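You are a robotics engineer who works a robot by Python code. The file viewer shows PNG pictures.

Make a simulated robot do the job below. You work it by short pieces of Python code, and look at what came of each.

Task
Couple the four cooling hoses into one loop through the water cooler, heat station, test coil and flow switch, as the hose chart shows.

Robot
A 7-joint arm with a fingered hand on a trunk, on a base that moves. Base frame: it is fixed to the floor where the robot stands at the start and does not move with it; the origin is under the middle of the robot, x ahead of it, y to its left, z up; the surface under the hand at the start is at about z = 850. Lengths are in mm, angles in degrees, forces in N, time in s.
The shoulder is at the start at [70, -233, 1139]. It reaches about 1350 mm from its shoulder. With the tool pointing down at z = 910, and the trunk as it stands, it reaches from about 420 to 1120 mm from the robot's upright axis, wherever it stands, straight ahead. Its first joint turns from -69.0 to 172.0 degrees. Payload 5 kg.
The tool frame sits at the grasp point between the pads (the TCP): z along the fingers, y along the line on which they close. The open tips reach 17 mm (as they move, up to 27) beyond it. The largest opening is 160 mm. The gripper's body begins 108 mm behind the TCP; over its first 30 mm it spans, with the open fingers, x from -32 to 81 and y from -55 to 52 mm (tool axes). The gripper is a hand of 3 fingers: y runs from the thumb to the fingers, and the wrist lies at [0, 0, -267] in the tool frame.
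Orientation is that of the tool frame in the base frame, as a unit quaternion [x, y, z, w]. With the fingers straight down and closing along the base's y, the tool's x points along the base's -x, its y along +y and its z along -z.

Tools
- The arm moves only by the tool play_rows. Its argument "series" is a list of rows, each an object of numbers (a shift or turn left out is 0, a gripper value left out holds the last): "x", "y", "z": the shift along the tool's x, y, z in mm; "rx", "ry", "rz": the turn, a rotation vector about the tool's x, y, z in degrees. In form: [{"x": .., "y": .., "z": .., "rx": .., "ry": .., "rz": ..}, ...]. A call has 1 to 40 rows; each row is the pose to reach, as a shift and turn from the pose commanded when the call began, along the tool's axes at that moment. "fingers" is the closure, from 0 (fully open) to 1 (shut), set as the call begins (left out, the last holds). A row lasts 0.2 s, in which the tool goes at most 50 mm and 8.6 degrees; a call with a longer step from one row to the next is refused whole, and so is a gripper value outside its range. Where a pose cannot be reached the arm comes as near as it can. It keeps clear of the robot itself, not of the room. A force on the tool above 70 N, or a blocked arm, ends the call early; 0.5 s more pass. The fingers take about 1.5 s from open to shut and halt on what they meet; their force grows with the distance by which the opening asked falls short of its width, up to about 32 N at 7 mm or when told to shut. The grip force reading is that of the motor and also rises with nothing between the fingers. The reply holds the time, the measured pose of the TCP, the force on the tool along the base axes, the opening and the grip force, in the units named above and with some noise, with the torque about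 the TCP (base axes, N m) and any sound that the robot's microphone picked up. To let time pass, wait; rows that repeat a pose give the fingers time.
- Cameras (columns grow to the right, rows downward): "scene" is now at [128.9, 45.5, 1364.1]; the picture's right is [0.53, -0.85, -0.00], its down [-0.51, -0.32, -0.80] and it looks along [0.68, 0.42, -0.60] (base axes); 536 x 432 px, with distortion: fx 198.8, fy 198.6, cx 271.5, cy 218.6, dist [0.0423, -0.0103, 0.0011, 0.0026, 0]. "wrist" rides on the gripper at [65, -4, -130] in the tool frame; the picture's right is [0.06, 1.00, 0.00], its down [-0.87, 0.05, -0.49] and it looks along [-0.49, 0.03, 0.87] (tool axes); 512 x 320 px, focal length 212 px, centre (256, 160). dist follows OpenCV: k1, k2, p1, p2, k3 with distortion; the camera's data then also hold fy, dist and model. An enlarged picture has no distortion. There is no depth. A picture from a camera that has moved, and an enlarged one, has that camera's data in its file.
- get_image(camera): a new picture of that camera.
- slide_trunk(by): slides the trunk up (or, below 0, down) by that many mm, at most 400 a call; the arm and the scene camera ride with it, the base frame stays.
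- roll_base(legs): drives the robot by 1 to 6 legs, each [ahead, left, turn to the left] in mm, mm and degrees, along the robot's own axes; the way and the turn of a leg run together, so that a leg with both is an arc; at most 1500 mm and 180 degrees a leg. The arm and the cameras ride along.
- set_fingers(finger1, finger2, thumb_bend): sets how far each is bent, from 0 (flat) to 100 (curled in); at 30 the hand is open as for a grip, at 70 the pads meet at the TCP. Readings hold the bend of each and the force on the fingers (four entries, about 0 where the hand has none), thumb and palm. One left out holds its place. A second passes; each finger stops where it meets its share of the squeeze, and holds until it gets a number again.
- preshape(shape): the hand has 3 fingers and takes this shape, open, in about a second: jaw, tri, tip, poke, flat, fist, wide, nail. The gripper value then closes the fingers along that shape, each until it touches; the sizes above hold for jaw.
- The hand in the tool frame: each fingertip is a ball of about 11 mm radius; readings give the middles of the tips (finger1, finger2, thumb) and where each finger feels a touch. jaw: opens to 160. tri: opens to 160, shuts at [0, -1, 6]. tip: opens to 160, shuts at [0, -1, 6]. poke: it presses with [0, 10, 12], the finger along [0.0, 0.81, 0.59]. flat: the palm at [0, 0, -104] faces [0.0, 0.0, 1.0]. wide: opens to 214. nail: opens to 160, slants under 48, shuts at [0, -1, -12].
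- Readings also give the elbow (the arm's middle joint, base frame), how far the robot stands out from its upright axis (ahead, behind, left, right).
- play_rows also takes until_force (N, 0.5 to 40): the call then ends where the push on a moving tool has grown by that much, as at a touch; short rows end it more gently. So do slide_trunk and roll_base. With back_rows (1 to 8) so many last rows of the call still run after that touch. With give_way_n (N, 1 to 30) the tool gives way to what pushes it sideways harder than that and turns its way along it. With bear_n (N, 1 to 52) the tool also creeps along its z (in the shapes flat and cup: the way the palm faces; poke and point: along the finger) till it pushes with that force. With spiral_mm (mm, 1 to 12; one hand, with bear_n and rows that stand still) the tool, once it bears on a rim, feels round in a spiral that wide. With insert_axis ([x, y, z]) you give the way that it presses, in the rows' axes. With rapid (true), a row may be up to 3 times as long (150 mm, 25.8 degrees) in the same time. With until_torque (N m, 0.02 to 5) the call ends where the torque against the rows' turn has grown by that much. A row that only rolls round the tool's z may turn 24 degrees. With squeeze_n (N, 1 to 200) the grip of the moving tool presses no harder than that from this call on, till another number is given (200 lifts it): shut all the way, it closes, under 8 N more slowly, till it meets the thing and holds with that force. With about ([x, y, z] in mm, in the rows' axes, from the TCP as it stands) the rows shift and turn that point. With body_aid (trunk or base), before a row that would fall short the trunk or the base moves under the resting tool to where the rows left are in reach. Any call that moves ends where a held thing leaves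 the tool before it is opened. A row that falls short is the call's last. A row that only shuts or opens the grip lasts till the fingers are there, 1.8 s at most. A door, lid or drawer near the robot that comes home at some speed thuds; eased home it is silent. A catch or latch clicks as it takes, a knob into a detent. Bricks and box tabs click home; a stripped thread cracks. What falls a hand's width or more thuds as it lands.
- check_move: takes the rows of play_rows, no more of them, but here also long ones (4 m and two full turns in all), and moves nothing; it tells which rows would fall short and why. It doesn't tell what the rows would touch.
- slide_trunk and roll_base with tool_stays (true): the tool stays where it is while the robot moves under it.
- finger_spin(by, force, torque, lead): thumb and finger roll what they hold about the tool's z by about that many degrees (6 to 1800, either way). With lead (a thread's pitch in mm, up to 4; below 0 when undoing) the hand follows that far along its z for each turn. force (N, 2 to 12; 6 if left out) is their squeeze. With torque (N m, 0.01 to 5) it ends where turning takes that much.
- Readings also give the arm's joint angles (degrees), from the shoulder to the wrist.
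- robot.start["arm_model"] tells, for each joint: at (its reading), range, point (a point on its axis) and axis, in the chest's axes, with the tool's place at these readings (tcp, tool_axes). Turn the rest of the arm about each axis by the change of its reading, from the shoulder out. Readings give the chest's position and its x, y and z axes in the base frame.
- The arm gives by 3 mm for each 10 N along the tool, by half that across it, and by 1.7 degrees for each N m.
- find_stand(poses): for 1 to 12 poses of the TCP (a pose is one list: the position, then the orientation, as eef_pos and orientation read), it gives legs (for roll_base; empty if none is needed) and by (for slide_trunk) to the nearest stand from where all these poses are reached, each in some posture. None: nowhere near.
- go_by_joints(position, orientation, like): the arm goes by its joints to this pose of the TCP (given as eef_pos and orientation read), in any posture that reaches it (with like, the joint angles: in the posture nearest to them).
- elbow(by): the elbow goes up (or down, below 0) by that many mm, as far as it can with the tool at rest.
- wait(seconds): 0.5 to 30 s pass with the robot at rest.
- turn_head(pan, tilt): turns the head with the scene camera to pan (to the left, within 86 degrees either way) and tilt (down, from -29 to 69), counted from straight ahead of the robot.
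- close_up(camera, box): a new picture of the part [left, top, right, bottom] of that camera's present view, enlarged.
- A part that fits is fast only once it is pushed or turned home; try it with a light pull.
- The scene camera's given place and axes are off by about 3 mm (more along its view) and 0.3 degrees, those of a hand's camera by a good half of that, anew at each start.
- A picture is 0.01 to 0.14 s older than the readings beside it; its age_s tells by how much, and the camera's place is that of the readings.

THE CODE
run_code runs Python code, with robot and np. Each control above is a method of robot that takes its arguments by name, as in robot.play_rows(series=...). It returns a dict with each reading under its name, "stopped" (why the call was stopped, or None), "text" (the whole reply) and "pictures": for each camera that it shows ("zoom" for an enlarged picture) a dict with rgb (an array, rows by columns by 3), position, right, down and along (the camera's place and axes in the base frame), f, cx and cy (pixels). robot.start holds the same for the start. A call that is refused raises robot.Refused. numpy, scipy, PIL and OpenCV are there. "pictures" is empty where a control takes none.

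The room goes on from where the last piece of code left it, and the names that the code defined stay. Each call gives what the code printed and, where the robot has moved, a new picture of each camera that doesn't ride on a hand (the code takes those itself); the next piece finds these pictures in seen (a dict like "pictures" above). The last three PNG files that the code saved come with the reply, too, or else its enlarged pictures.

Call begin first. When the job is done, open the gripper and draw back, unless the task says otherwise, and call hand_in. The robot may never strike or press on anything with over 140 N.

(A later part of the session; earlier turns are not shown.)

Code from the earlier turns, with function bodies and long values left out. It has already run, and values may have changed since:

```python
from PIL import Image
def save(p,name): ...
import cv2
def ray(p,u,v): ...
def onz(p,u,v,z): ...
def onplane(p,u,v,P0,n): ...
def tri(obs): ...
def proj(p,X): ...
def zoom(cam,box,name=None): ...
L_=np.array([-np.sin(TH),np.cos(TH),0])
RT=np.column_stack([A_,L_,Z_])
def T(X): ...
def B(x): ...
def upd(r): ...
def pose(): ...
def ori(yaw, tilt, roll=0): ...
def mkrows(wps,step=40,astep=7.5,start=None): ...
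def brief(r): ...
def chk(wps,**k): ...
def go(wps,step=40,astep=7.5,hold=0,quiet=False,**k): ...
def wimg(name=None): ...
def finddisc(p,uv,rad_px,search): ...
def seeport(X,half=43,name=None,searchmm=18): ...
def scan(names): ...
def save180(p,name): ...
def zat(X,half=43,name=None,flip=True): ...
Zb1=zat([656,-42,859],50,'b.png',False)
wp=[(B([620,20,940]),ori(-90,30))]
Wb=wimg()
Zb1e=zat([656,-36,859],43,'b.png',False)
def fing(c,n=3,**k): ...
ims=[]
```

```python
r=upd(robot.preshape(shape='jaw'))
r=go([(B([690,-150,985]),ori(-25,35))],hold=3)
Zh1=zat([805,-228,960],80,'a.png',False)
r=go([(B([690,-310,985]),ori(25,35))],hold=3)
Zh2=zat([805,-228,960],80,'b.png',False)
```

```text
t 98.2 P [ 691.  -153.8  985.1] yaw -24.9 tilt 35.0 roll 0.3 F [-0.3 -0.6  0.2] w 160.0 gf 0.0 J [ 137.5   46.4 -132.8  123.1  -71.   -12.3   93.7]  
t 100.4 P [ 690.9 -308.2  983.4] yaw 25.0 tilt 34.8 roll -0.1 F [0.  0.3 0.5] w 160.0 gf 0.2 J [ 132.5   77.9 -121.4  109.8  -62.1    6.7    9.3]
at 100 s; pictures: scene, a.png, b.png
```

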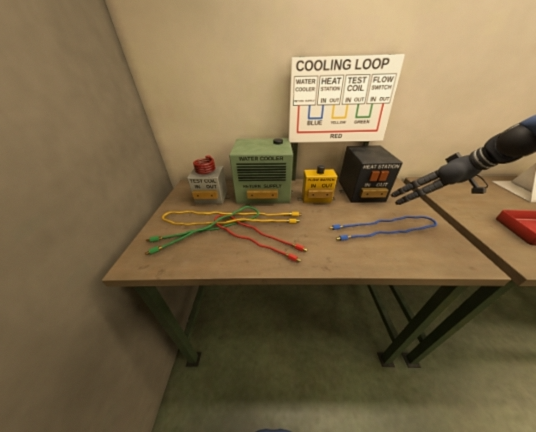

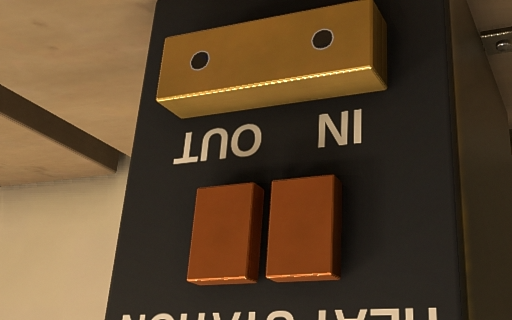

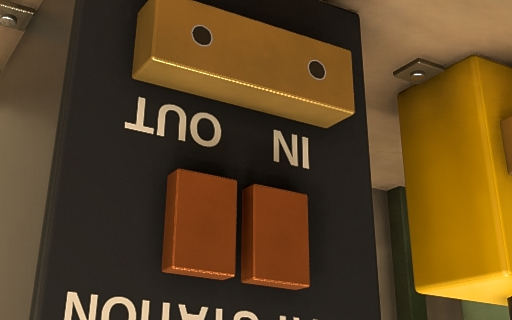

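```python
for n,a,b in [('hout',(200,61),(202,35)),('hin',(322,39),(317,69)),('blk top R',(157,99),(140,51)),('blk top L',(373,66),(354,112)),('blk back top R',(178,119),(133,79)),('cu R top',(188,280),(173,267)),('cu R bot',(198,188),(177,169)),('cu L top',(332,276),(309,286)),('cu L bot',(335,175),(307,193)),('cu mid',(267,277),(254,279))]:
    X,e=tri([(Zh1,*a),(Zh2,*b)]);print(n,T(X),e)
```

```text
hout [ 799.7 -257.7  911.4] [0.1, 0.1]
hin [ 799.4 -198.5  911.3] [0.1, 0.1]
blk top R [ 805.5 -282.6  923.8] [0.3, 0.3]
blk top L [ 801.3 -176.8  926.9] [0.1, 0.1]
blk back top R [ 819.6 -279.3  929.1] [0.3, 0.3]
cu R top [ 812.3 -259.1 1005.8] [0.1, 0.1]
cu R bot [ 812.8 -259.6  967. ] [0.3, 0.3]
cu L top [ 812.7 -196.8 1006.2] [0.2, 0.2]
cu L bot [ 812.8 -196.5  966.5] [0.3, 0.3]
cu mid [ 812.3 -223.6 1006.1] [0.2, 0.2]
at 100 s; pictures: none, as the robot has not moved
```

```python
def dirv(yaw): y=np.radians(yaw); return np.array([np.cos(y),np.sin(y),0])
PSI=8
def grasp_pose(front,yaw,s=23.5,n=-1,psi=PSI):
    P=np.array([front[0],front[1],0.])-dirv(yaw)*s+dirv(yaw+90)*n
    return P,ori(yaw+psi,0)
G,RG=grasp_pose([641.5,-23.2],100.4)
wp=[(B([650,-200,990]),ori(60,10)),(B(G+[0,0,930]),RG)]
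chk(wp)
r=go(wp,hold=3,fingers=0.76,squeeze_n=200)
print(r['fingertips'])
w=wimg();save180(w,'a.png')
Zp=zat([644,-36,860],60,'b.png',False)
```

```text
13 every row is in reach
fingertips at the last pose, as now bent (base frame): [[559.0, 120.0, 925.0], [540.0, 143.0, 926.0], [690.0, 247.0, 927.0]]
t 103.9 P [644.3 -46.5 932.5] yaw 108.2 tilt 0.0 roll -0.1 F [-0.4  0.7  0.4] w 37.8 gf 0.1 J [ 127.2   40.5 -124.4  110.3  -72.6   22.5  -43.3]  
[[14.9, 28.4, 5.9], [-15.5, 29.0, 6.2], [0.4, -31.0, 4.4]]
at 104 s; pictures: scene, a.png, b.png
```

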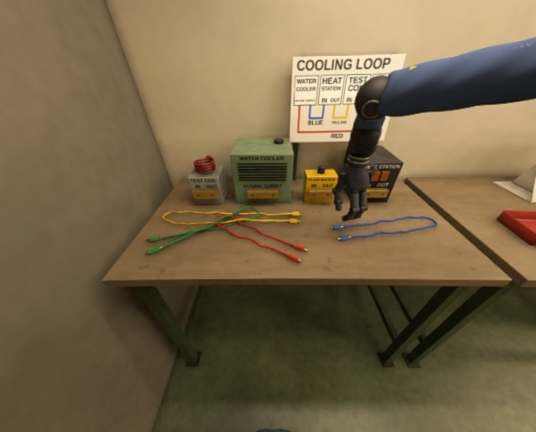

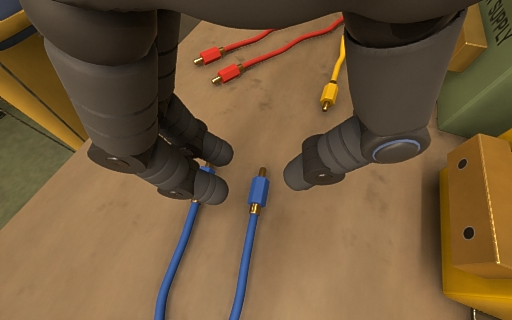

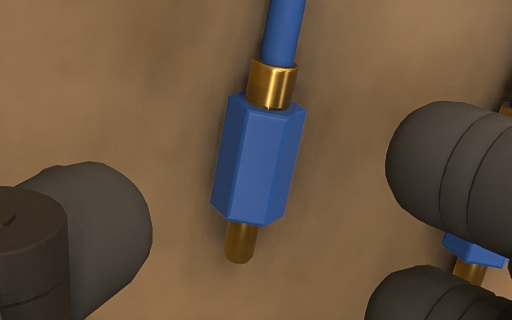

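```python
from scipy.optimize import minimize
ZAX=860.3
def plug_pts(front,d,roll=0):
    d=np.array(d,float);d/=np.linalg.norm(d);n=np.cross([0,0,1.],d);n/=np.linalg.norm(n);u=np.cross(d,n)
    def ring(s,r,k,ph=0): 
        a=np.arange(k)*2*np.pi/k+ph
        return np.array(front)[None]-d[None]*s+r*(np.cos(a)[:,None]*n+np.sin(a)[:,None]*u)
    ph=np.radians(roll)
    return dict(f=ring(0,9.5,6,ph),b=ring(27,9.5,6,ph),t=ring(-14,2.8,16),t2=ring(-12.5,3.7,16),t0=ring(0,3.7,16),fe=ring(37,5.3,16),fe0=ring(27,5.3,16))
def projT(p,Xs):
    D=(np.array(Xs)@RT.T)-p['position'];z=D@p['along']
    return np.column_stack([p['cx']+p['f']*(D@p['right'])/z-0.5,p['cy']+p['f']*(D@p['down'])/z-0.5])
def overlay(p,front,d,name,roll=0,marks=(),sc=2):
    im=cv2.resize(p['rgb'],None,fx=sc,fy=sc,interpolation=cv2.INTER_CUBIC).copy()
    q=lambda X:np.round(((projT(p,X)+0.5)*sc-0.5)*8).astype(np.int32)
    if front is not None:
        P=plug_pts(front,d,roll)
        for k in ['f','b','t','t2','fe']: cv2.polylines(im,[q(P[k])],True,(255,255,255),1,cv2.LINE_AA,3)
        for a,b in zip(q(P['f']),q(P['b'])): cv2.line(im,tuple(map(int,a)),tuple(map(int,b)),(255,255,255),1,cv2.LINE_AA,3)
    for m in marks:
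        c=(q([m])[0]/8).astype(int); cv2.drawMarker(im,tuple(map(int,c)),(255,0,255),cv2.MARKER_CROSS,14,1)
    if name: Image.fromarray(im).save(name)
    return im
def cmask(p,col):
    h=cv2.cvtColor(cv2.GaussianBlur(p['rgb'],(0,0),0.8),cv2.COLOR_RGB2HSV).astype(int);H,S,V=h[...,0],h[...,1],h[...,2]
    if col=='blue': return (H>95)&(H<130)&(S>60)&(V>25)
    if col=='green': return (H>40)&(H<90)&(S>70)&(V>20)
    if col=='red': return ((H<7)|(H>172))&(S>130)&(V>40)
    if col=='yellow': return (H>16)&(H<32)&(S>185)&(V>90)
def hullmask(p,X,shape):
    pts=cv2.convexHull(np.round(projT(p,X)*16).astype(np.int32))
    m=np.zeros(shape,np.uint8);cv2.fillConvexPoly(m,pts,255,cv2.LINE_AA,4);return m/255.
def fitplug(p,col,front,yaw,name=None):
    M=cmask(p,col).astype(float)
    def cost(x):
        P=plug_pts([x[0],x[1],ZAX],dirv(x[2]))
        b=hullmask(p,np.vstack([P['f'],P['b']]),M.shape)
        o=np.maximum(hullmask(p,np.vstack([P['fe'],P['fe0']]),M.shape),hullmask(p,np.vstack([P['t'],P['t2'],P['t0']]),M.shape))
        return -((b*(1-o))*(2*M-1)).sum()
    best=None
    for dy in [0,-10,10]:
        x0=np.array([front[0],front[1],yaw+dy],float)
        s=minimize(cost,x0,method='Nelder-Mead',options=dict(initial_simplex=[x0,x0+[4,0,0],x0+[0,4,0],x0+[0,0,8]],xatol=0.05,fatol=1))
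        if best is None or s.fun<best.fun: best=s
    x=best.x
    if name: overlay(p,[x[0],x[1],ZAX],dirv(x[2]),name)
    return x
x=fitplug(Zp,'blue',[641.5,-23.2],100.4,'a.png');print(x)
print(fitplug(Zb1,'blue',[641.5,-23.2],100.4,'b.png'),fitplug(Zb1e,'blue',[641.5,-23.2],100.4,'c.png'))
```

```text
[641.7 -23.1 100.4]
[641.7 -23.2 100. ] [641.7 -26.3 103. ]
at 104 s; pictures: a.png, b.png, c.png
```

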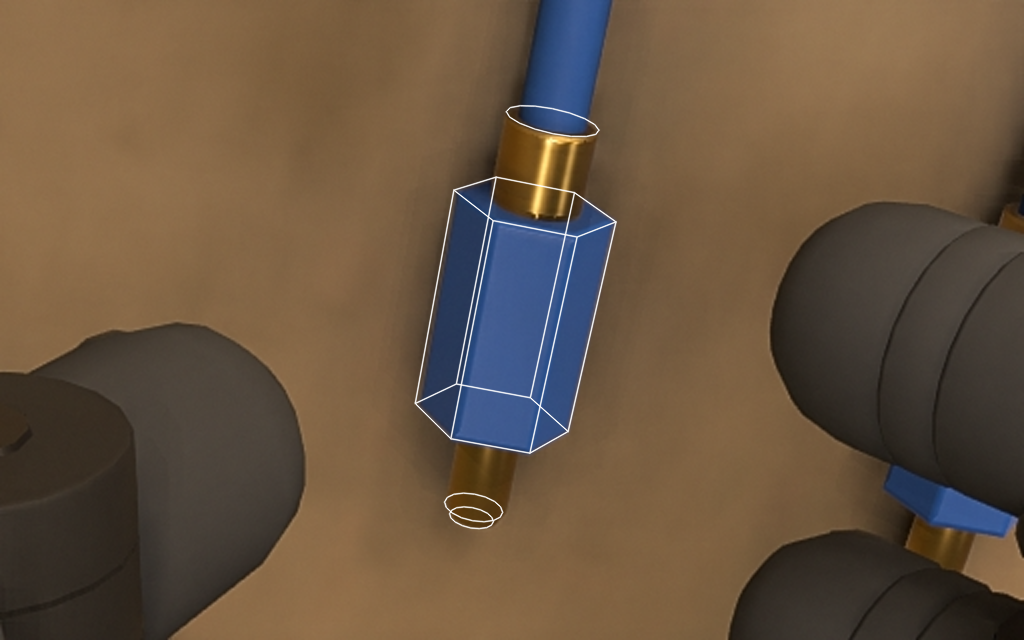

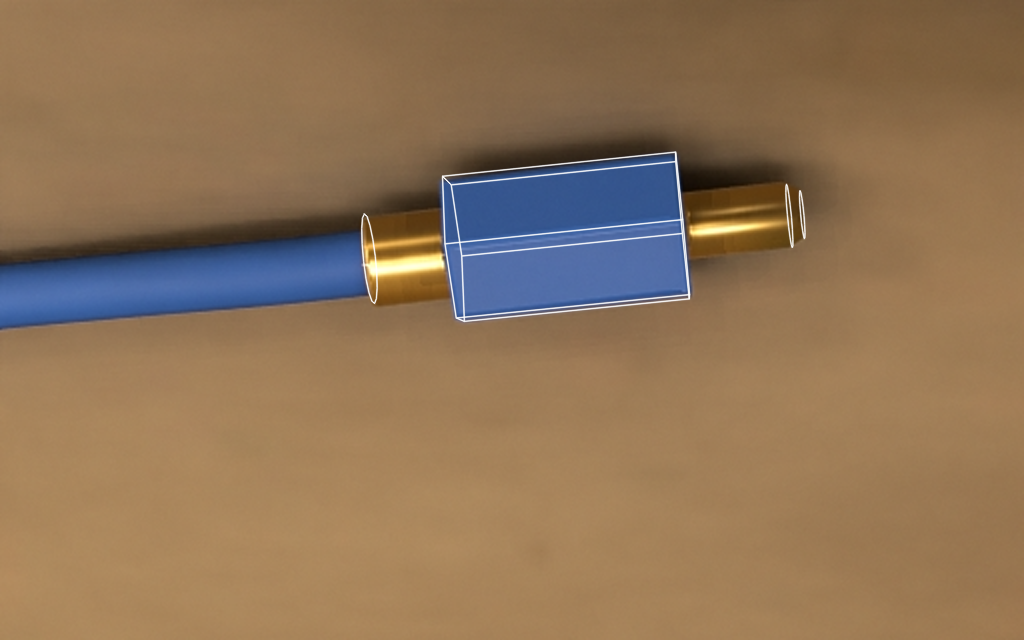

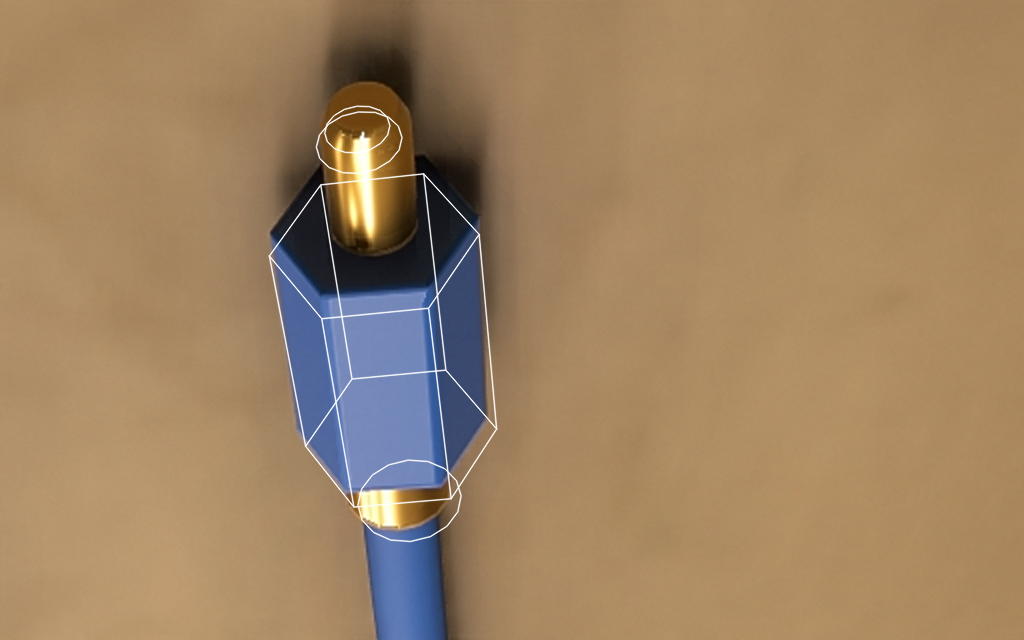

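```python
def settle(P,R,n=2,tol=0.6):
    for i in range(n):
        r=go([(B(P),R)],hold=2,quiet=True)
        if np.linalg.norm(T(r['eef_pos'])-P)<tol: break
    brief(r); return r
G,RG=grasp_pose(x[:2],x[2])
r=go([(B(G+[0,0,885]),RG)],hold=2)
r=settle(G+[0,0,878],RG)
r=go([(B(G+[0,0,862]),RG)],step=1.5,until_force=2.5)
print(r['text'])
w=wimg();save180(w,'a.png')
```

```text
t 104.7 P [647.4 -45.3 884.9] yaw 108.8 tilt 0.1 roll 0.3 F [ 0.2 -0.2  0.1] w 37.8 gf 0.1 J [ 123.3   40.5 -124.8  110.3  -70.6   19.1  -43.3]  
t 106.1 P [646.5 -46.7 877.6] yaw 108.2 tilt -0.3 roll 0.1 F [0.1 0.1 0.5] w 37.8 gf 0.1 J [ 123.5   40.4 -125.6  110.8  -69.8   18.3  -42.4]  
t 108.3 P [645.9 -46.4 867.7] yaw 108.2 tilt -0.3 roll 0.1 F [ 0.3 -0.6  1.1] w 37.8 gf 0.0 J [ 122.7   40.4 -125.7  110.8  -69.5   17.6  -42.3] STOP stopped in row 8: the force on the tool changed by as much as was asked; the commanded pose now lies on the row's line, as far along as the tool got
   > touch: [[9.3, 27.7, 19.1], -, [-6.6, -34.8, 20.2]]
clock: 108.3
eef_pos: [619.6, 188.1, 867.7]
orientation: [0.903, -0.429, 0.002, 0.002]
ft_force: [0.5, -0.4, 1.1]
moment: [0.0, -0.05, -0.01]
gripper_width: 37.8
gripper_force: 0.0
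shape: jaw
bend: [61.0, 61.0, 61.0]
finger forces: [0.8, 0.3, 0.0, 0.1, 0.7, 0.0]
fingertips: [[14.9, 28.4, 5.9], [-15.5, 29.0, 6.2], [0.4, -31.0, 4.4]]
touch: [[9.3, 27.7, 19.1], -, [-6.6, -34.8, 20.2]]
joint angles: [122.7, 40.4, -125.7, 110.8, -69.5, 17.6, -42.3]
elbow: [483.1, -199.8, 1361.1]
joints allow a turn about the tool's z of: [210.0, -130.0]
trunk travel left (down, up): [-529.0, 411.0]
robot x, y, heading: [-155.7, 170.7, 21.1]
stands out: [810.0, 280.0, 280.0, 676.0]
chest position: [-147.2, 170.3, 1138.7]
chest axes: [[0.9332, 0.3594, -0.0042], [-0.3594, 0.9332, 0.0041], [0.0054, -0.0023, 1.0]]
head pan, tilt: [-0.1, 37.9]
stopped in row 8: the force on the tool changed by as much as was asked; the commanded pose now lies on the row's line, as far along as the tool got
at 108 s; pictures: scene, a.png
```

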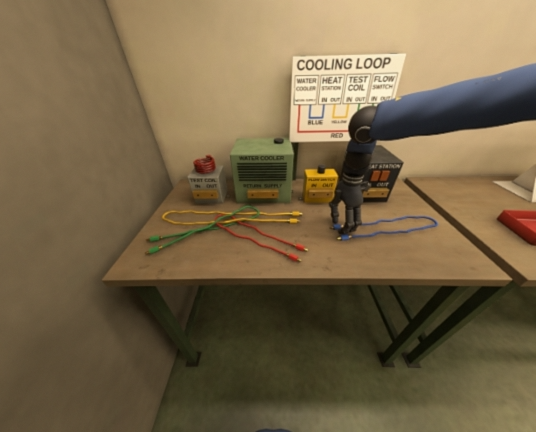

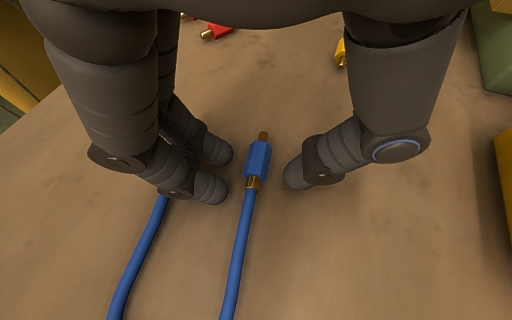

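```python
def fstate(r): print('tips',r['fingertips'],'ff',r['finger forces'],'touch',r.get('touch'),'w',r['gripper_width'],'gf',r['gripper_force'])
r=upd(robot.play_rows(series=[dict(z=-0.3)]*6,fingers=1.0,squeeze_n=7)); brief(r);fstate(r)
r=upd(robot.play_rows(series=[dict(z=0)]*4,fingers=1.0,squeeze_n=20)); brief(r);fstate(r)
def handzoom(name=None,flip=False):
    z=zoom('wrist',[252-70,150-44,252+70,150+44])
    if name: (save180 if flip else save)(z,name)
    return z
Zg=handzoom(); overlay(Zg,[x[0],x[1],ZAX],dirv(x[2]),'a.png');
```

```text
t 110.0 P [647.7 -46.2 869.2] yaw 108.2 tilt -0.3 roll 0.1 F [-0.5 -0.9  0.1] w 10.6 gf 5.5 J [ 122.7   40.4 -125.6  110.8  -69.5   17.6  -42.2]  
   > touch: [[11.9, 8.2, 9.9], [-15.1, 7.4, 10.7], [-0.4, -7.3, 10.9]]
tips [[15.4, 15.9, 5.7], [-14.4, 15.7, 6.2], [0.1, -16.2, 5.1]] ff [1.1, 2.6, 0.0, 0.1, 4.2, 0.0] touch [[11.9, 8.2, 9.9], [-15.1, 7.4, 10.7], [-0.4, -7.3, 10.9]] w 10.6 gf 5.5
t 111.6 P [646.4 -45.6 869.7] yaw 108.2 tilt -0.3 roll 0.1 F [-0.6  1.   1.5] w 10.1 gf 5.6 J [ 122.7   40.5 -125.6  110.8  -69.5   17.6  -42.3]  
   > touch: [[11.7, 7.9, 9.6], [-13.1, 8.0, 10.7], [-0.9, -8.4, 9.8]]
tips [[15.4, 15.9, 5.7], [-14.4, 15.7, 6.2], [0.1, -16.2, 5.1]] ff [1.1, 3.0, 0.1, 0.0, 4.9, 0.0] touch [[11.7, 7.9, 9.6], [-13.1, 8.0, 10.7], [-0.9, -8.4, 9.8]] w 10.1 gf 5.6
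at 112 s; pictures: scene, a.png
```

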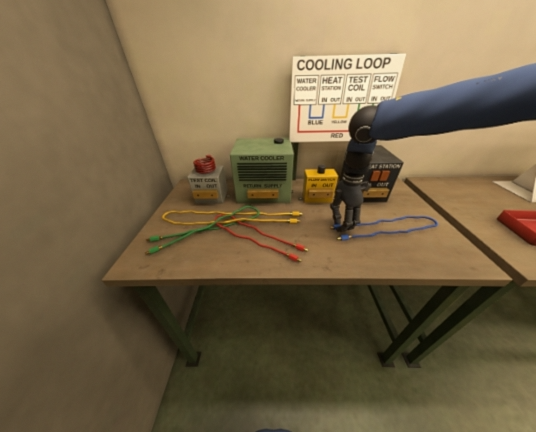

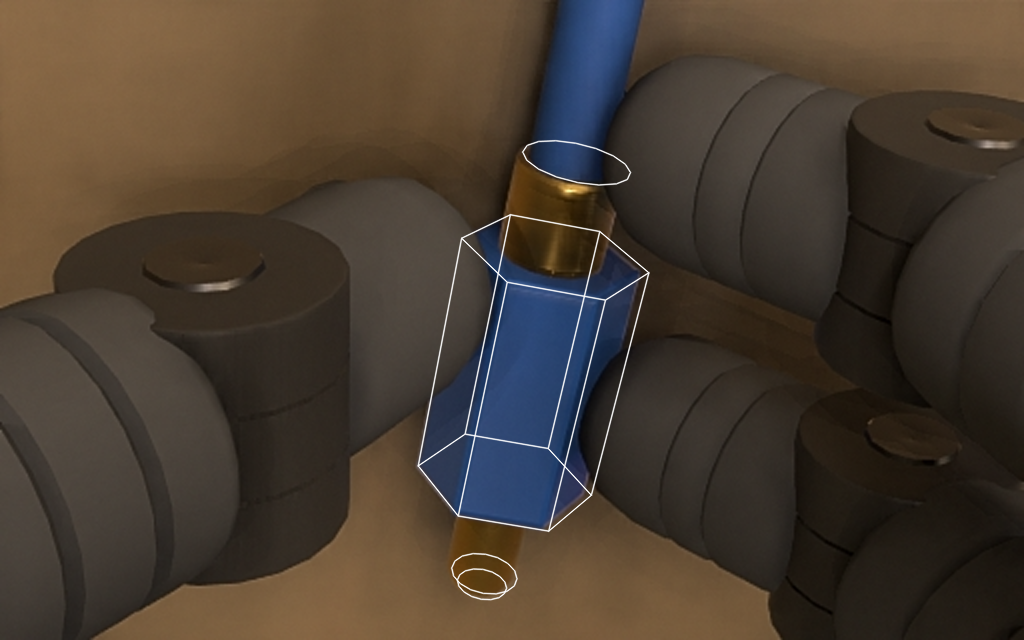

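```python
r=upd(robot.play_rows(series=[dict(z=0)]*8,fingers=1.0,squeeze_n=200)); brief(r);fstate(r)
print(r['text'])
```

```text
t 113.3 P [646.3 -45.4 869.7] yaw 108.6 tilt -0.3 roll 0.0 F [ 0.4 -0.3  1.7] w 10.0 gf 4.8 J [ 122.7   40.5 -125.6  110.7  -69.5   17.8  -42.7]  
   > touch: [[12.1, 8.1, 9.8], [-14.1, 7.8, 11.1], [-1.5, -8.2, 9.7]]
tips [[15.4, 15.9, 5.7], [-14.4, 15.7, 6.2], [0.1, -16.2, 5.1]] ff [1.2, 3.0, 0.1, 0.0, 5.0, 0.0] touch [[12.1, 8.1, 9.8], [-14.1, 7.8, 11.1], [-1.5, -8.2, 9.7]] w 10.0 gf 4.8
clock: 113.3
eef_pos: [619.7, 189.2, 869.7]
orientation: [0.905, -0.426, 0.002, 0.001]
ft_force: [0.5, -0.1, 1.7]
mean force: [0.2, 0.05, 1.45]
moment: [0.02, 0.02, 0.0]
gripper_width: 10.0
gripper_force: 4.8
shape: jaw
bend: [67.0, 67.0, 68.0]
finger forces: [1.2, 3.0, 0.1, 0.0, 5.0, 0.0]
fingertips: [[15.4, 15.9, 5.7], [-14.4, 15.7, 6.2], [0.1, -16.2, 5.1]]
touch: [[12.1, 8.1, 9.8], [-14.1, 7.8, 11.1], [-1.5, -8.2, 9.7]]
joint angles: [122.7, 40.5, -125.6, 110.7, -69.5, 17.8, -42.7]
elbow: [481.0, -201.4, 1362.7]
joints allow a turn about the tool's z of: [210.0, -130.0]
trunk travel left (down, up): [-529.0, 411.0]
robot x, y, heading: [-155.7, 170.7, 21.1]
stands out: [800.0, 280.0, 280.0, 677.0]
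chest position: [-147.2, 170.4, 1138.7]
chest axes: [[0.9332, 0.3594, -0.0043], [-0.3594, 0.9332, 0.0041], [0.0055, -0.0023, 1.0]]
head pan, tilt: [-0.1, 37.9]
at 113 s; pictures: scene
```

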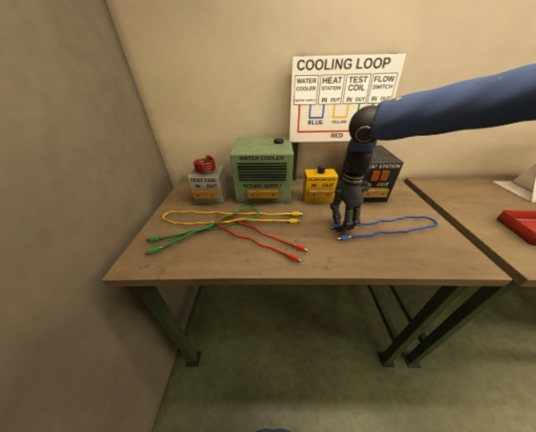

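```python
r=upd(robot.play_rows(series=[dict(z=0)]*3,fingers=0.82)); brief(r);fstate(r)
r=upd(robot.play_rows(series=[dict(z=0)]*6,bear_n=3)); brief(r);fstate(r)
r=upd(robot.play_rows(series=[dict(z=0)]*10,fingers=1.0,squeeze_n=25,bear_n=3)); brief(r);fstate(r)
Zg=handzoom(); overlay(Zg,[x[0],x[1],ZAX],dirv(x[2]),'a.png');
```

```text
t 114.7 P [647.5 -46.6 868.3] yaw 108.6 tilt -0.3 roll 0.0 F [-0.1 -0.5 -0.3] w 29.9 gf 0.1 J [ 122.6   40.5 -125.6  110.8  -69.5   17.7  -42.7]  
tips [[14.4, 25.4, 6.0], [-15.6, 25.2, 6.7], [-1.3, -26.9, 4.5]] ff [0.0, 0.0, 0.1, 0.1, 0.1, 0.1] touch None w 29.9 gf 0.1
t 116.4 P [647.9 -46.4 868.5] yaw 108.6 tilt -0.2 roll -0.1 F [1.1 0.  4.9] w 27.3 gf 0.2 J [ 122.6   40.5 -125.6  110.8  -69.4   17.6  -42.7]  
   > touch: [-, [-17.3, 24.7, 19.0], [-1.4, -29.1, 19.5]]
tips [[14.4, 25.4, 6.0], [-15.6, 25.2, 6.7], [0.3, -26.3, 4.9]] ff [0.0, 0.9, 0.1, 0.1, 4.2, 0.0] touch [None, [-17.3, 24.7, 19.0], [-1.4, -29.1, 19.5]] w 27.3 gf 0.2
t 118.6 P [647.6 -46.3 868.7] yaw 108.6 tilt -0.3 roll 0.0 F [-0.7 -0.4  1. ] w 9.4 gf 5.4 J [ 122.6   40.5 -125.5  110.7  -69.5   17.7  -42.7]  
   > touch: [[12.4, 6.8, 8.8], [-13.5, 7.6, 11.1], [-0.8, -9.0, 10.2]]
tips [[15.4, 14.9, 6.8], [-15.1, 15.9, 7.5], [-0.3, -17.5, 4.4]] ff [1.4, 2.9, 0.0, 0.1, 5.0, 0.0] touch [[12.4, 6.8, 8.8], [-13.5, 7.6, 11.1], [-0.8, -9.0, 10.2]] w 9.4 gf 5.4
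at 119 s; pictures: scene, a.png
```

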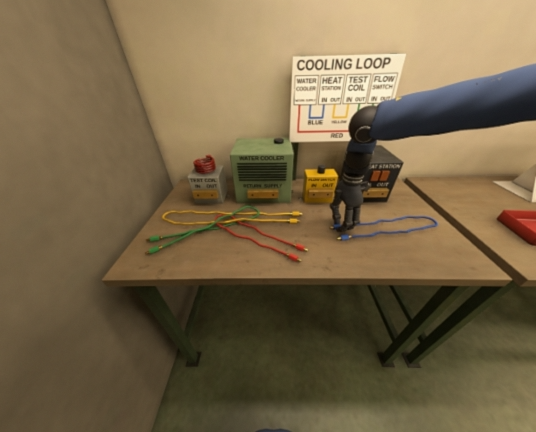

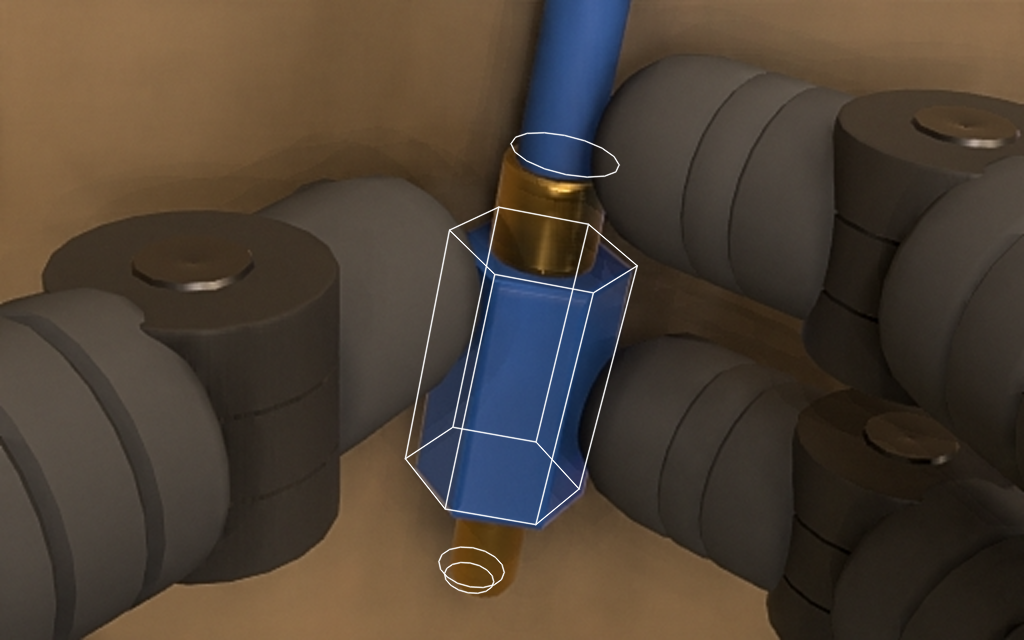

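```python
r=upd(robot.play_rows(series=[dict(z=0)]*2,squeeze_n=20)); 
r=upd(robot.set_fingers(finger1=72,finger2=72,thumb_bend=72)); brief(r);fstate(r);print(r['bend'])
r=upd(robot.wait(seconds=1)); brief(r);fstate(r)
Zg=handzoom(); overlay(Zg,[x[0],x[1],ZAX],dirv(x[2]),'a.png');
```

```text
t 120.0 P [646.8 -46.5 869.7] yaw 108.6 tilt -0.2 roll -0.1 F [ 0.5 -2.   3.2] w 18.9 gf 11.5 J [ 122.6   40.5 -125.5  110.7  -69.5   17.7  -42.7]  
   > touch: [[12.3, 6.8, 10.3], [-13.3, 8.5, 9.3], [-0.8, -9.1, 10.7]]
tips [[14.9, 14.1, 5.3], [-15.4, 15.2, 6.2], [0.0, -16.2, 5.6]] ff [3.4, 5.8, 0.0, 0.0, 14.4, 0.1] touch [[12.3, 6.8, 10.3], [-13.3, 8.5, 9.3], [-0.8, -9.1, 10.7]] w 18.9 gf 11.5
[68.0, 68.0, 69.0]
t 121.0 P [646.8 -46.5 869.7] yaw 108.6 tilt -0.2 roll -0.1 F [ 0.9 -0.2  4.3] w 18.9 gf 11.7 J [ 122.6   40.5 -125.5  110.7  -69.5   17.7  -42.7]  
   > touch: [[11.9, 6.9, 10.3], [-14.2, 8.3, 10.4], [-1.0, -8.7, 11.3]]
tips [[14.9, 14.1, 5.3], [-15.4, 15.2, 6.2], [0.0, -16.2, 5.6]] ff [3.5, 5.8, 0.0, 0.1, 14.5, 0.0] touch [[11.9, 6.9, 10.3], [-14.2, 8.3, 10.4], [-1.0, -8.7, 11.3]] w 18.9 gf 11.7
at 121 s; pictures: scene, a.png
```

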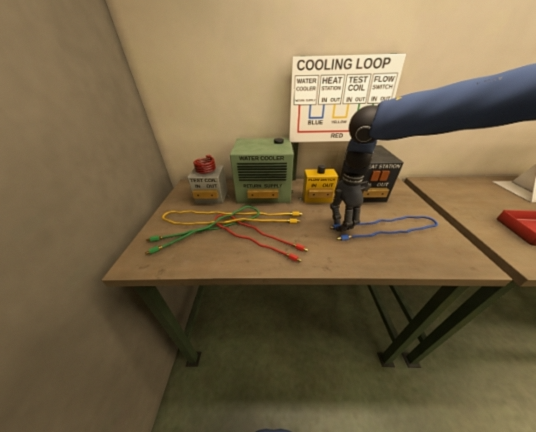

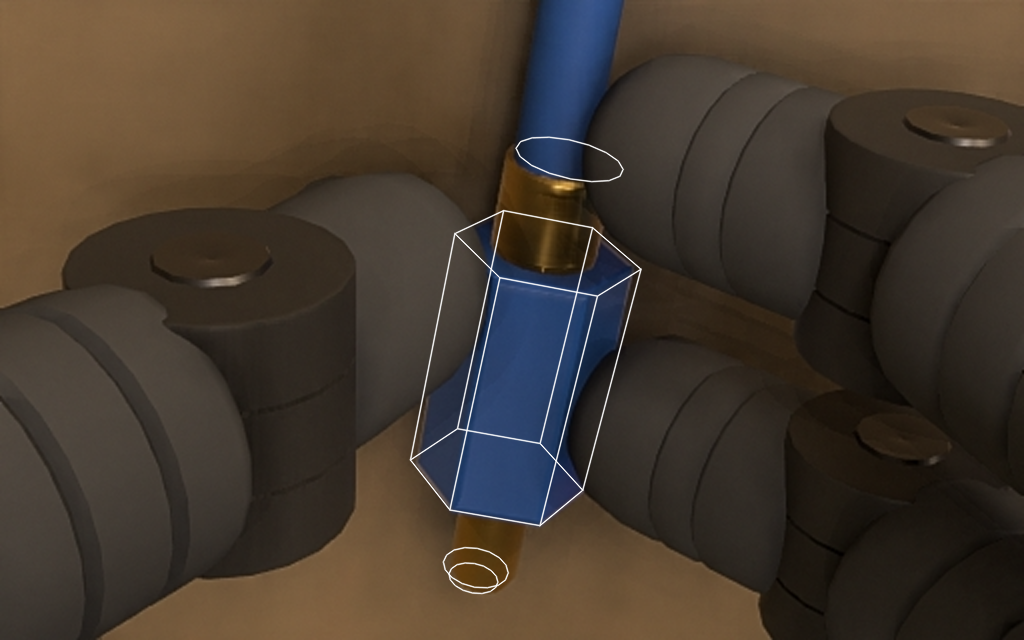

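```python
P,R=pose()
r=go([(P+[0,0,12],R)],step=4,hold=2);fstate(r)
a=handzoom()
r=upd(robot.wait(seconds=5)); brief(r);fstate(r)
b=handzoom()
Image.fromarray(np.vstack([np.hstack([Zg['rgb'],a['rgb']]),np.hstack([b['rgb'],b['rgb']*0])])).save('a.png')
```

```text
t 122.3 P [646.7 -46.8 879.8] yaw 108.6 tilt -0.3 roll 0.1 F [ 0.5 -0.6  3.4] w 4.6 gf 4.7 J [ 123.3   40.6 -125.1  110.5  -70.3   18.6  -43. ]  
   > touch: [-, [-8.9, 4.4, 14.5], [1.3, -3.0, 9.8]]
tips [[15.7, 5.2, 3.2], [-14.4, 7.4, 4.7], [-0.8, -7.7, 4.3]] ff [0.1, 3.0, 0.0, 0.0, 5.6, 0.0] touch [None, [-8.9, 4.4, 14.5], [1.3, -3.0, 9.8]] w 4.6 gf 4.7
t 127.3 P [646.7 -46.9 879.8] yaw 108.6 tilt -0.3 roll 0.1 F [-0.5  1.   4.1] w 4.6 gf 3.9 J [ 123.3   40.6 -125.1  110.5  -70.3   18.6  -43. ]  
   > touch: [-, [-9.3, 4.2, 14.8], [2.2, -3.6, 9.9]]
tips [[15.7, 5.2, 3.2], [-14.4, 7.4, 4.7], [-0.8, -7.7, 4.3]] ff [0.0, 3.1, 0.0, 0.1, 5.7, 0.0] touch [None, [-9.3, 4.2, 14.8], [2.2, -3.6, 9.9]] w 4.6 gf 3.9
at 127 s; pictures: scene, a.png
```

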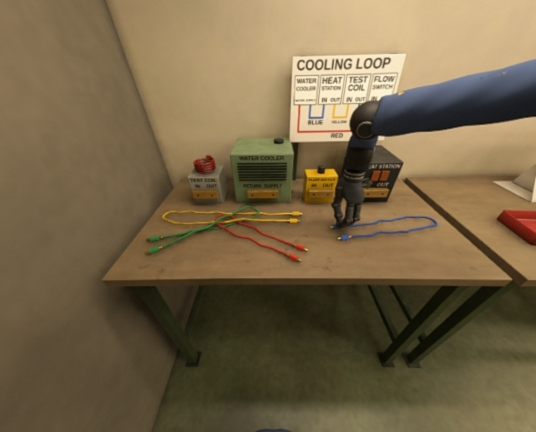

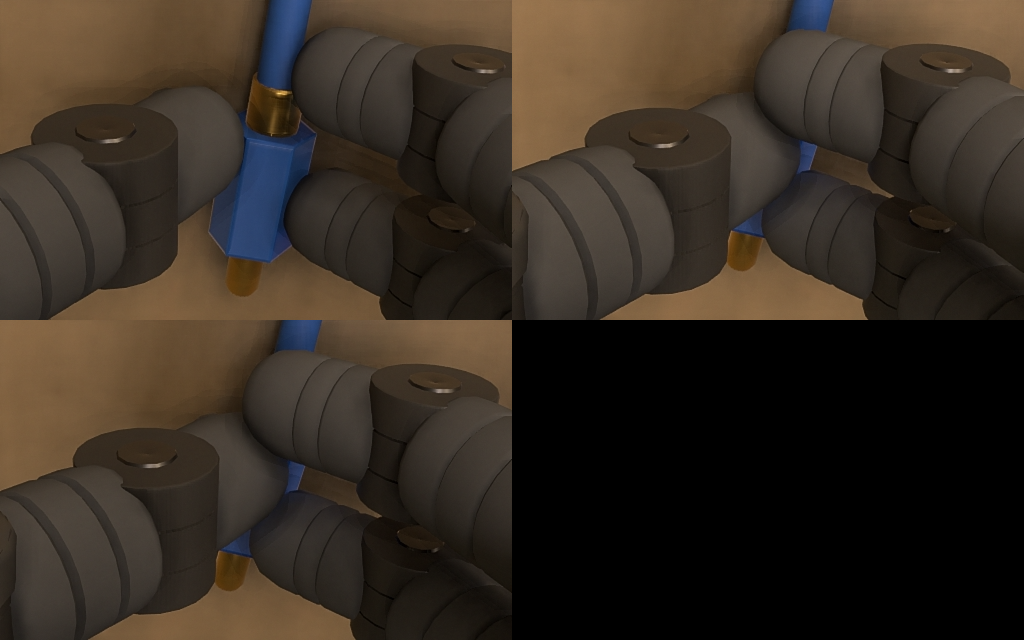

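```python
r=upd(robot.play_rows(series=[dict(z=0)]*3,fingers=0.8))
r=go([(B(G+[0,0,935]),RG)],hold=1)
r=upd(robot.preshape(shape='nail'))
r=fing(0.81,5); fstate(r); print(r['text'][-300:])
r=settle(G+[0,0,915],RG)
Zp=zat([644,-36,860],60,None,False)
x=fitplug(Zp,'blue',[641.5,-23.2],100.4,'a.png');print(x)
zoom('scene',[305,180,395,252],'b.png');
```

```text
t 130.0 P [646.2 -45.8 935.7] yaw 108.4 tilt 0.5 roll -0.2 F [-0.5  0.5  0. ] w 32.1 gf 0.2 J [ 127.    40.9 -123.6  110.1  -73.1   22.7  -44. ]  
tips [[15.1, 25.2, -12.5], [-15.1, 25.8, -11.7], [-0.3, -28.1, -13.3]] ff [0.0, 0.1, 0.1, 0.0, 0.1, 0.0] touch None w 30.3 gf 0.0
0, -130.0]
trunk travel left (down, up): [-529.0, 411.0]
robot x, y, heading: [-155.7, 170.7, 21.1]
stands out: [816.0, 280.0, 280.0, 680.0]
chest position: [-147.2, 170.3, 1139.0]
chest axes: [[0.9332, 0.3594, -0.0043], [-0.3594, 0.9332, 0.0041], [0.0055, -0.0023, 1.0]]
head pan, tilt: [-0.1, 37.9]
t 135.7 P [646.3 -46.5 913.3] yaw 108.3 tilt -0.2 roll 0.2 F [ 1.   1.  -0.4] w 30.3 gf 0.0 J [ 125.4   40.6 -123.9  110.1  -72.5   20.9  -43.4]  
[643.2 -21.3 100.2]
at 136 s; pictures: scene, a.png, b.png
```

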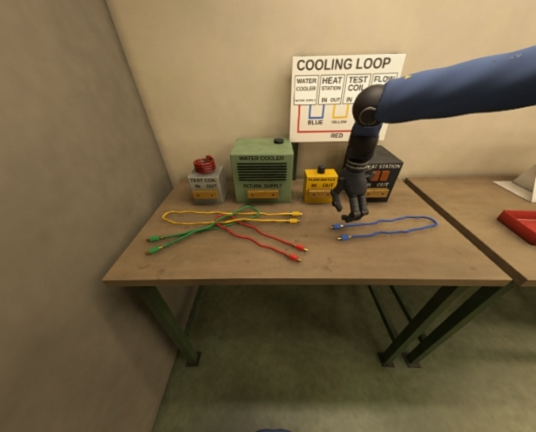

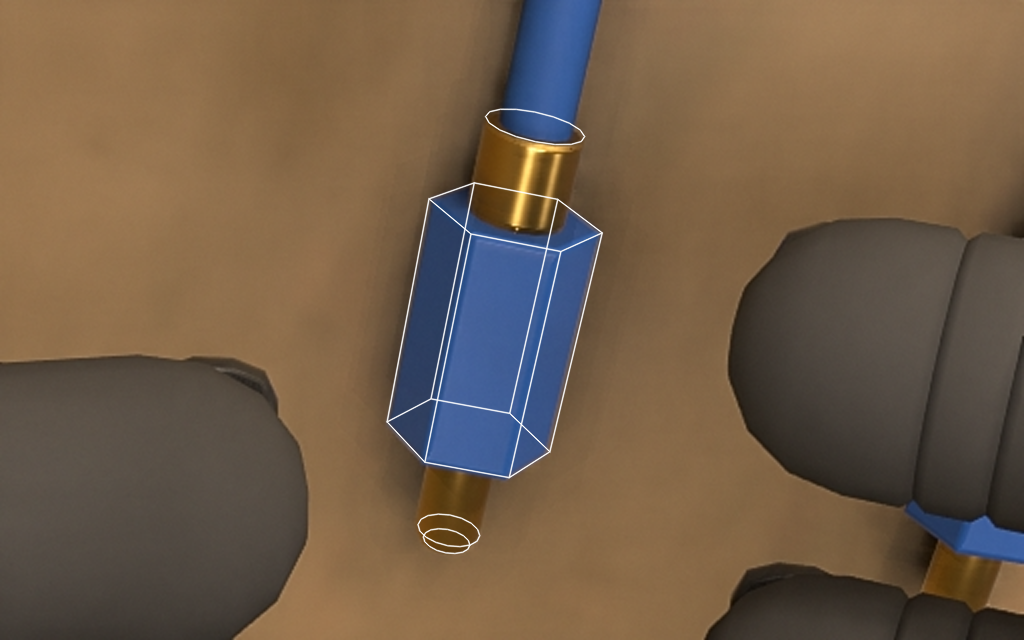

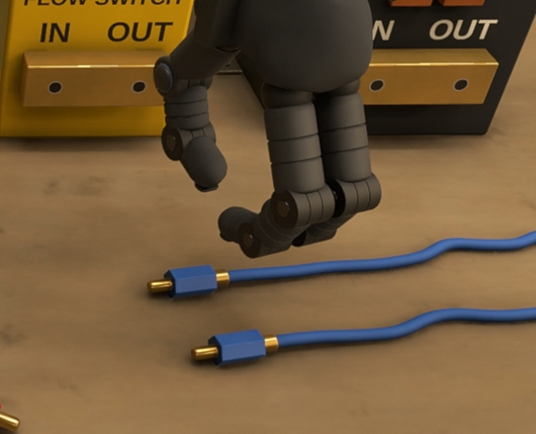

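```python
G,RG=grasp_pose(x[:2],x[2])
r=go([(B(G+[0,0,878]),RG)],hold=2)
r=settle(G+[0,0,876],RG)
r=go([(B(G+[0,0,845]),RG)],step=1.5,until_force=2.5);fstate(r)
w=wimg();save180(w,'a.png')
zoom('scene',[305,190,395,262],'b.png');
```

```text
t 136.8 P [651.1 -44.  878.3] yaw 108.2 tilt 0.2 roll -0.2 F [ 1.2 -0.5  0.2] w 30.3 gf 0.1 J [ 123.    40.4 -125.1  110.   -69.9   18.6  -42.9]  
t 138.1 P [649.2 -46.  876.5] yaw 108.3 tilt -0.2 roll 0.1 F [ 0.2 -0.9  0.5] w 30.3 gf 0.1 J [ 122.9   40.3 -125.1  110.3  -70.1   18.3  -42.6]  
t 142.7 P [648.9 -42.4 848. ] yaw 108.3 tilt -0.3 roll 0.0 F [-0.8  0.5  1.2] w 30.5 gf 0.1 J [ 120.6   40.3 -125.2  110.5  -68.9   16.1  -42.1] STOP stopped in row 21: the force on the tool changed by as much as was asked; the commanded pose now lies on the row's line, as far along as the tool got
   > touch: [-, -, [-0.6, -27.4, -1.3]]
tips [[15.1, 25.2, -12.5], [-15.1, 25.8, -11.7], [-0.6, -26.7, -13.2]] ff [0.1, 0.3, 0.0, 0.0, 1.0, 0.0] touch [None, None, [-0.6, -27.4, -1.3]] w 30.5 gf 0.1
at 143 s; pictures: scene, a.png, b.png
```

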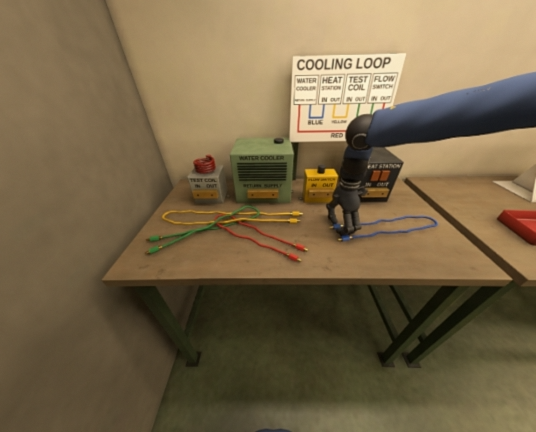

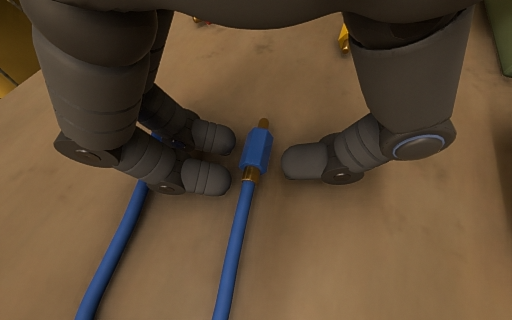

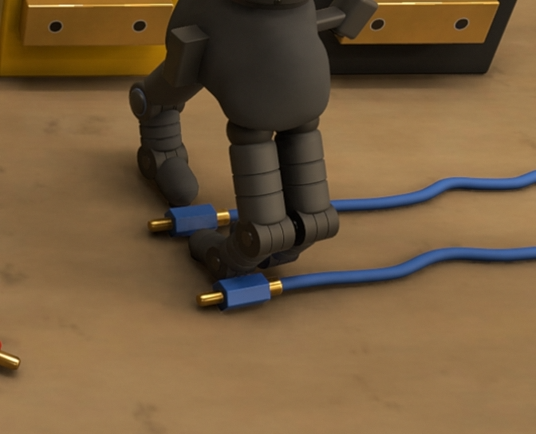

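```python
r=upd(robot.play_rows(series=[dict(z=0)]*5,bear_n=3)); brief(r);fstate(r)
r=upd(robot.play_rows(series=[dict(z=0)]*10,fingers=1.0,squeeze_n=5,bear_n=3)); brief(r);fstate(r)
def handzoom(name=None,flip=False):
    z=zoom('wrist',[256-70,165-44,256+70,165+44])
    if name: (save180 if flip else save)(z,name)
    return z
a=handzoom()
r=upd(robot.play_rows(series=[dict(z=-8),dict(z=-16),dict(z=-16)])); brief(r);fstate(r)
b=handzoom()
Image.fromarray(np.hstack([a['rgb'],b['rgb']])).save('a.png')
zoom('scene',[305,190,395,262],'b.png');
```

```text
t 144.2 P [648.7 -42.3 847.7] yaw 108.3 tilt -0.3 roll 0.0 F [ 0.  -0.5  3.8] w 30.6 gf 0.1 J [ 120.5   40.3 -125.2  110.5  -68.9   16.1  -42.1]  
   > touch: [[13.2, 18.8, -1.9], [-17.3, 18.9, -1.9], [0.2, -26.7, -2.0]]
tips [[15.1, 25.2, -12.5], [-15.1, 25.8, -11.7], [-0.6, -26.7, -13.2]] ff [1.4, 1.4, 0.0, 0.0, 0.9, 0.1] touch [[13.2, 18.8, -1.9], [-17.3, 18.9, -1.9], [0.2, -26.7, -2.0]] w 30.6 gf 0.1
t 146.4 P [647.6 -42.8 848.3] yaw 108.3 tilt -0.2 roll -0.1 F [ 0.2 -0.4  3.8] w 13.7 gf 4.9 J [ 120.5   40.3 -125.1  110.6  -68.9   16.   -42.1]  
   > touch: [[14.2, 8.7, -8.8], [-13.8, 8.7, -7.5], [-1.7, -12.6, -8.6]]
tips [[15.3, 16.1, -11.8], [-14.9, 16.3, -11.4], [-0.3, -19.7, -14.2]] ff [2.3, 3.1, 0.0, 0.0, 5.6, 0.0] touch [[14.2, 8.7, -8.8], [-13.8, 8.7, -7.5], [-1.7, -12.6, -8.6]] w 13.7 gf 4.9
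t 147.7 P [647.8 -41.5 864.3] yaw 108.3 tilt -0.2 roll -0.1 F [ 1.6 -0.5  2.6] w 1.9 gf 2.2 J [ 121.5   40.4 -124.5  110.5  -70.    17.1  -42.2] STOP stopped in row 3: the held thing left the tool; the commanded pose is now the measured one
   > touch: [-, [-8.3, 4.2, -1.3], [-6.7, -6.5, -0.9]]
   > stopped in row 3: the held thing left the tool; the commanded pose is now the measured one
tips [[15.3, 10.1, -12.1], [-15.3, 12.1, -11.1], [-0.1, -14.2, -13.1]] ff [0.0, 3.4, 0.1, 0.1, 3.9, 0.0] touch [None, [-8.3, 4.2, -1.3], [-6.7, -6.5, -0.9]] w 1.9 gf 2.2
at 148 s; pictures: scene, a.png, b.png
```

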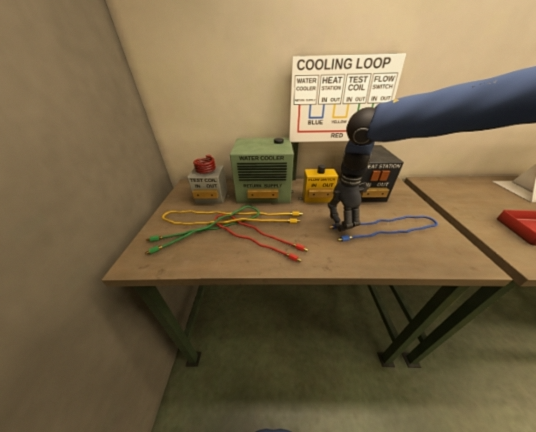

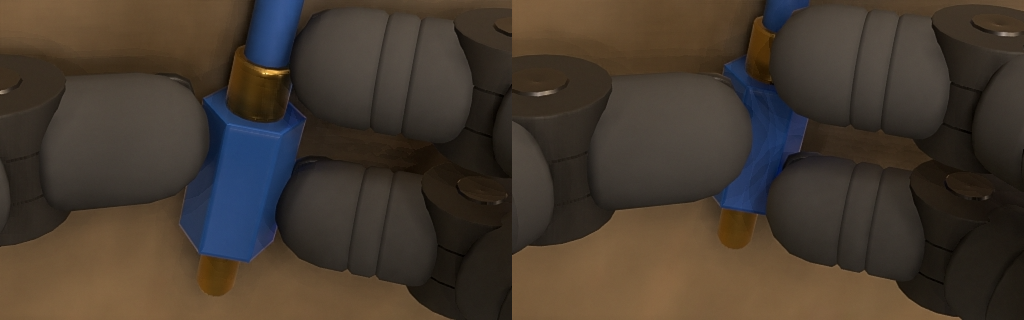

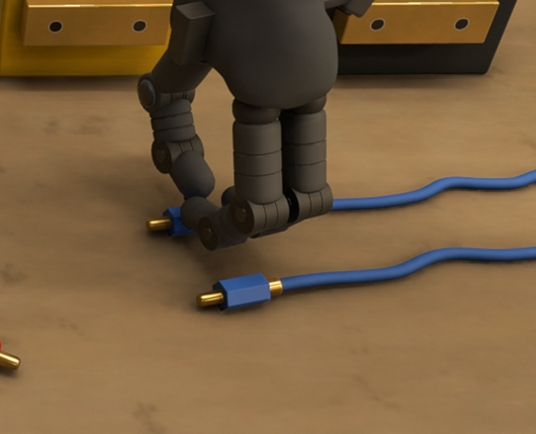

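```python
r=fing(0.81,4,squeeze_n=5)
r=go([(B(G+[0,0,900]),RG)],hold=2)
Zp=zat([644,-36,860],60,None,False)
x=fitplug(Zp,'blue',x[:2],x[2]);print(x)
G,RG=grasp_pose(x[:2],x[2],s=22.5,n=0)
r=go([(B(G+[0,0,858]),RG)],hold=2)
r=settle(G+[0,0,855],RG)
r=upd(robot.play_rows(series=[dict(z=0)]*12,bear_n=8)); brief(r);fstate(r)
r=upd(robot.play_rows(series=[dict(z=0)]*10,fingers=1.0,squeeze_n=5,bear_n=8)); brief(r);fstate(r)
ims=[handzoom()['rgb']]
for i in range(5):
    r=upd(robot.play_rows(series=[dict(z=-1.5)]*4)); print(T(r['eef_pos']),r.get('mean force'),r['stopped']);fstate(r)
    ims.append(handzoom()['rgb'])
Image.fromarray(np.vstack([np.hstack(ims[i:i+2]) for i in (0,2,4)])).save('a.png')
```

```text
t 150.7 P [649.5 -45.8 899.9] yaw 108.2 tilt -0.2 roll -0.2 F [ 0.5 -0.2  0.8] w 29.6 gf 0.1 J [ 123.8   40.8 -123.3  110.   -72.3   19.6  -43.2]  
[643.6 -20.7 100.7]
t 151.8 P [649.4 -41.5 857. ] yaw 108.7 tilt 0.0 roll -0.1 F [ 0.3 -0.4  0.4] w 29.6 gf 0.1 J [ 120.8   40.5 -124.4  110.5  -69.7   16.6  -42.6]  
t 153.2 P [646.6 -43.4 856.2] yaw 108.7 tilt 0.0 roll -0.1 F [0.4 0.6 0.7] w 29.6 gf 0.0 J [ 120.7   40.7 -124.5  110.7  -69.6   16.4  -42.7]  
t 155.8 P [646.7 -43.7 848. ] yaw 108.7 tilt 0.1 roll 0.0 F [-1.4 -0.9  8. ] w 29.7 gf 0.0 J [ 120.1   40.6 -124.5  110.5  -69.5   16.   -42.7]  
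   > touch: [[14.2, 19.6, -1.5], [-14.5, 19.3, -1.6], [0.2, -27.8, -1.6]]
tips [[15.3, 26.3, -12.7], [-14.8, 26.0, -10.7], [0.1, -27.8, -13.1]] ff [3.5, 3.5, 0.1, 0.0, 1.6, 0.0] touch [[14.2, 19.6, -1.5], [-14.5, 19.3, -1.6], [0.2, -27.8, -1.6]] w 29.7 gf 0.0
t 158.0 P [647.7 -43.  847.8] yaw 108.7 tilt 0.1 roll -0.2 F [-1.2  1.2  7.4] w 12.9 gf 5.2 J [ 120.    40.8 -124.5  110.6  -69.3   15.8  -42.7]  
   > touch: [[13.7, 10.4, -5.1], [-13.7, 10.1, -6.9], [-1.5, -13.9, -6.8]]
tips [[15.3, 15.1, -11.7], [-14.7, 15.3, -12.3], [-0.1, -19.9, -14.0]] ff [3.6, 3.8, 0.0, 0.1, 7.3, 0.1] touch [[13.7, 10.4, -5.1], [-13.7, 10.1, -6.9], [-1.5, -13.9, -6.8]] w 12.9 gf 5.2
[647.2 -42.9 847.9] [1.65, 0.33, 4.62] None
tips [[15.3, 15.1, -11.7], [-14.7, 15.3, -12.3], [-0.1, -19.9, -14.0]] ff [2.3, 2.8, 0.1, 0.0, 6.6, 0.0] touch [[13.3, 8.6, -7.9], [-13.7, 7.5, -8.7], [-1.3, -14.7, -7.0]] w 12.8 gf 4.7
[645.6 -42.1 847.6] [0.67, -0.06, 1.89] None
tips [[15.3, 15.1, -11.7], [-14.7, 15.3, -12.3], [-0.1, -19.9, -14.0]] ff [1.7, 2.3, 0.1, 0.1, 5.0, 0.0] touch [[13.7, 7.5, -10.1], [-14.5, 7.1, -10.6], [-1.3, -12.6, -8.4]] w 13.2 gf 4.8
[646.  -43.3 849.5] [0.14, -0.29, -0.33] None
tips [[15.3, 15.1, -11.7], [-14.7, 15.3, -12.3], [1.2, -20.1, -13.7]] ff [1.8, 2.1, 0.1, 0.0, 3.6, 0.1] touch [[13.6, 6.2, -10.3], [-14.3, 5.9, -10.1], [-0.7, -10.7, -9.4]] w 11.9 gf 4.9
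[646.6 -43.3 850.8] [0.04, -0.27, -0.15] None
tips [[15.3, 15.1, -11.7], [-14.7, 15.3, -12.3], [0.5, -19.6, -14.0]] ff [1.6, 2.1, 0.0, 0.0, 3.5, 0.0] touch [[13.7, 6.4, -10.1], [-14.1, 5.9, -10.1], [-0.7, -10.8, -9.5]] w 11.9 gf 5.3
[645.5 -43.1 852.6] [-0.1, -0.06, -0.24] None
tips [[15.3, 15.1, -11.7], [-14.7, 15.3, -12.3], [0.5, -19.6, -14.0]] ff [1.5, 2.2, 0.0, 0.0, 3.4, 0.1] touch [[13.7, 6.5, -10.4], [-13.9, 6.3, -9.7], [-0.5, -11.1, -8.7]] w 11.9 gf 4.6
at 163 s; pictures: scene, a.png
```

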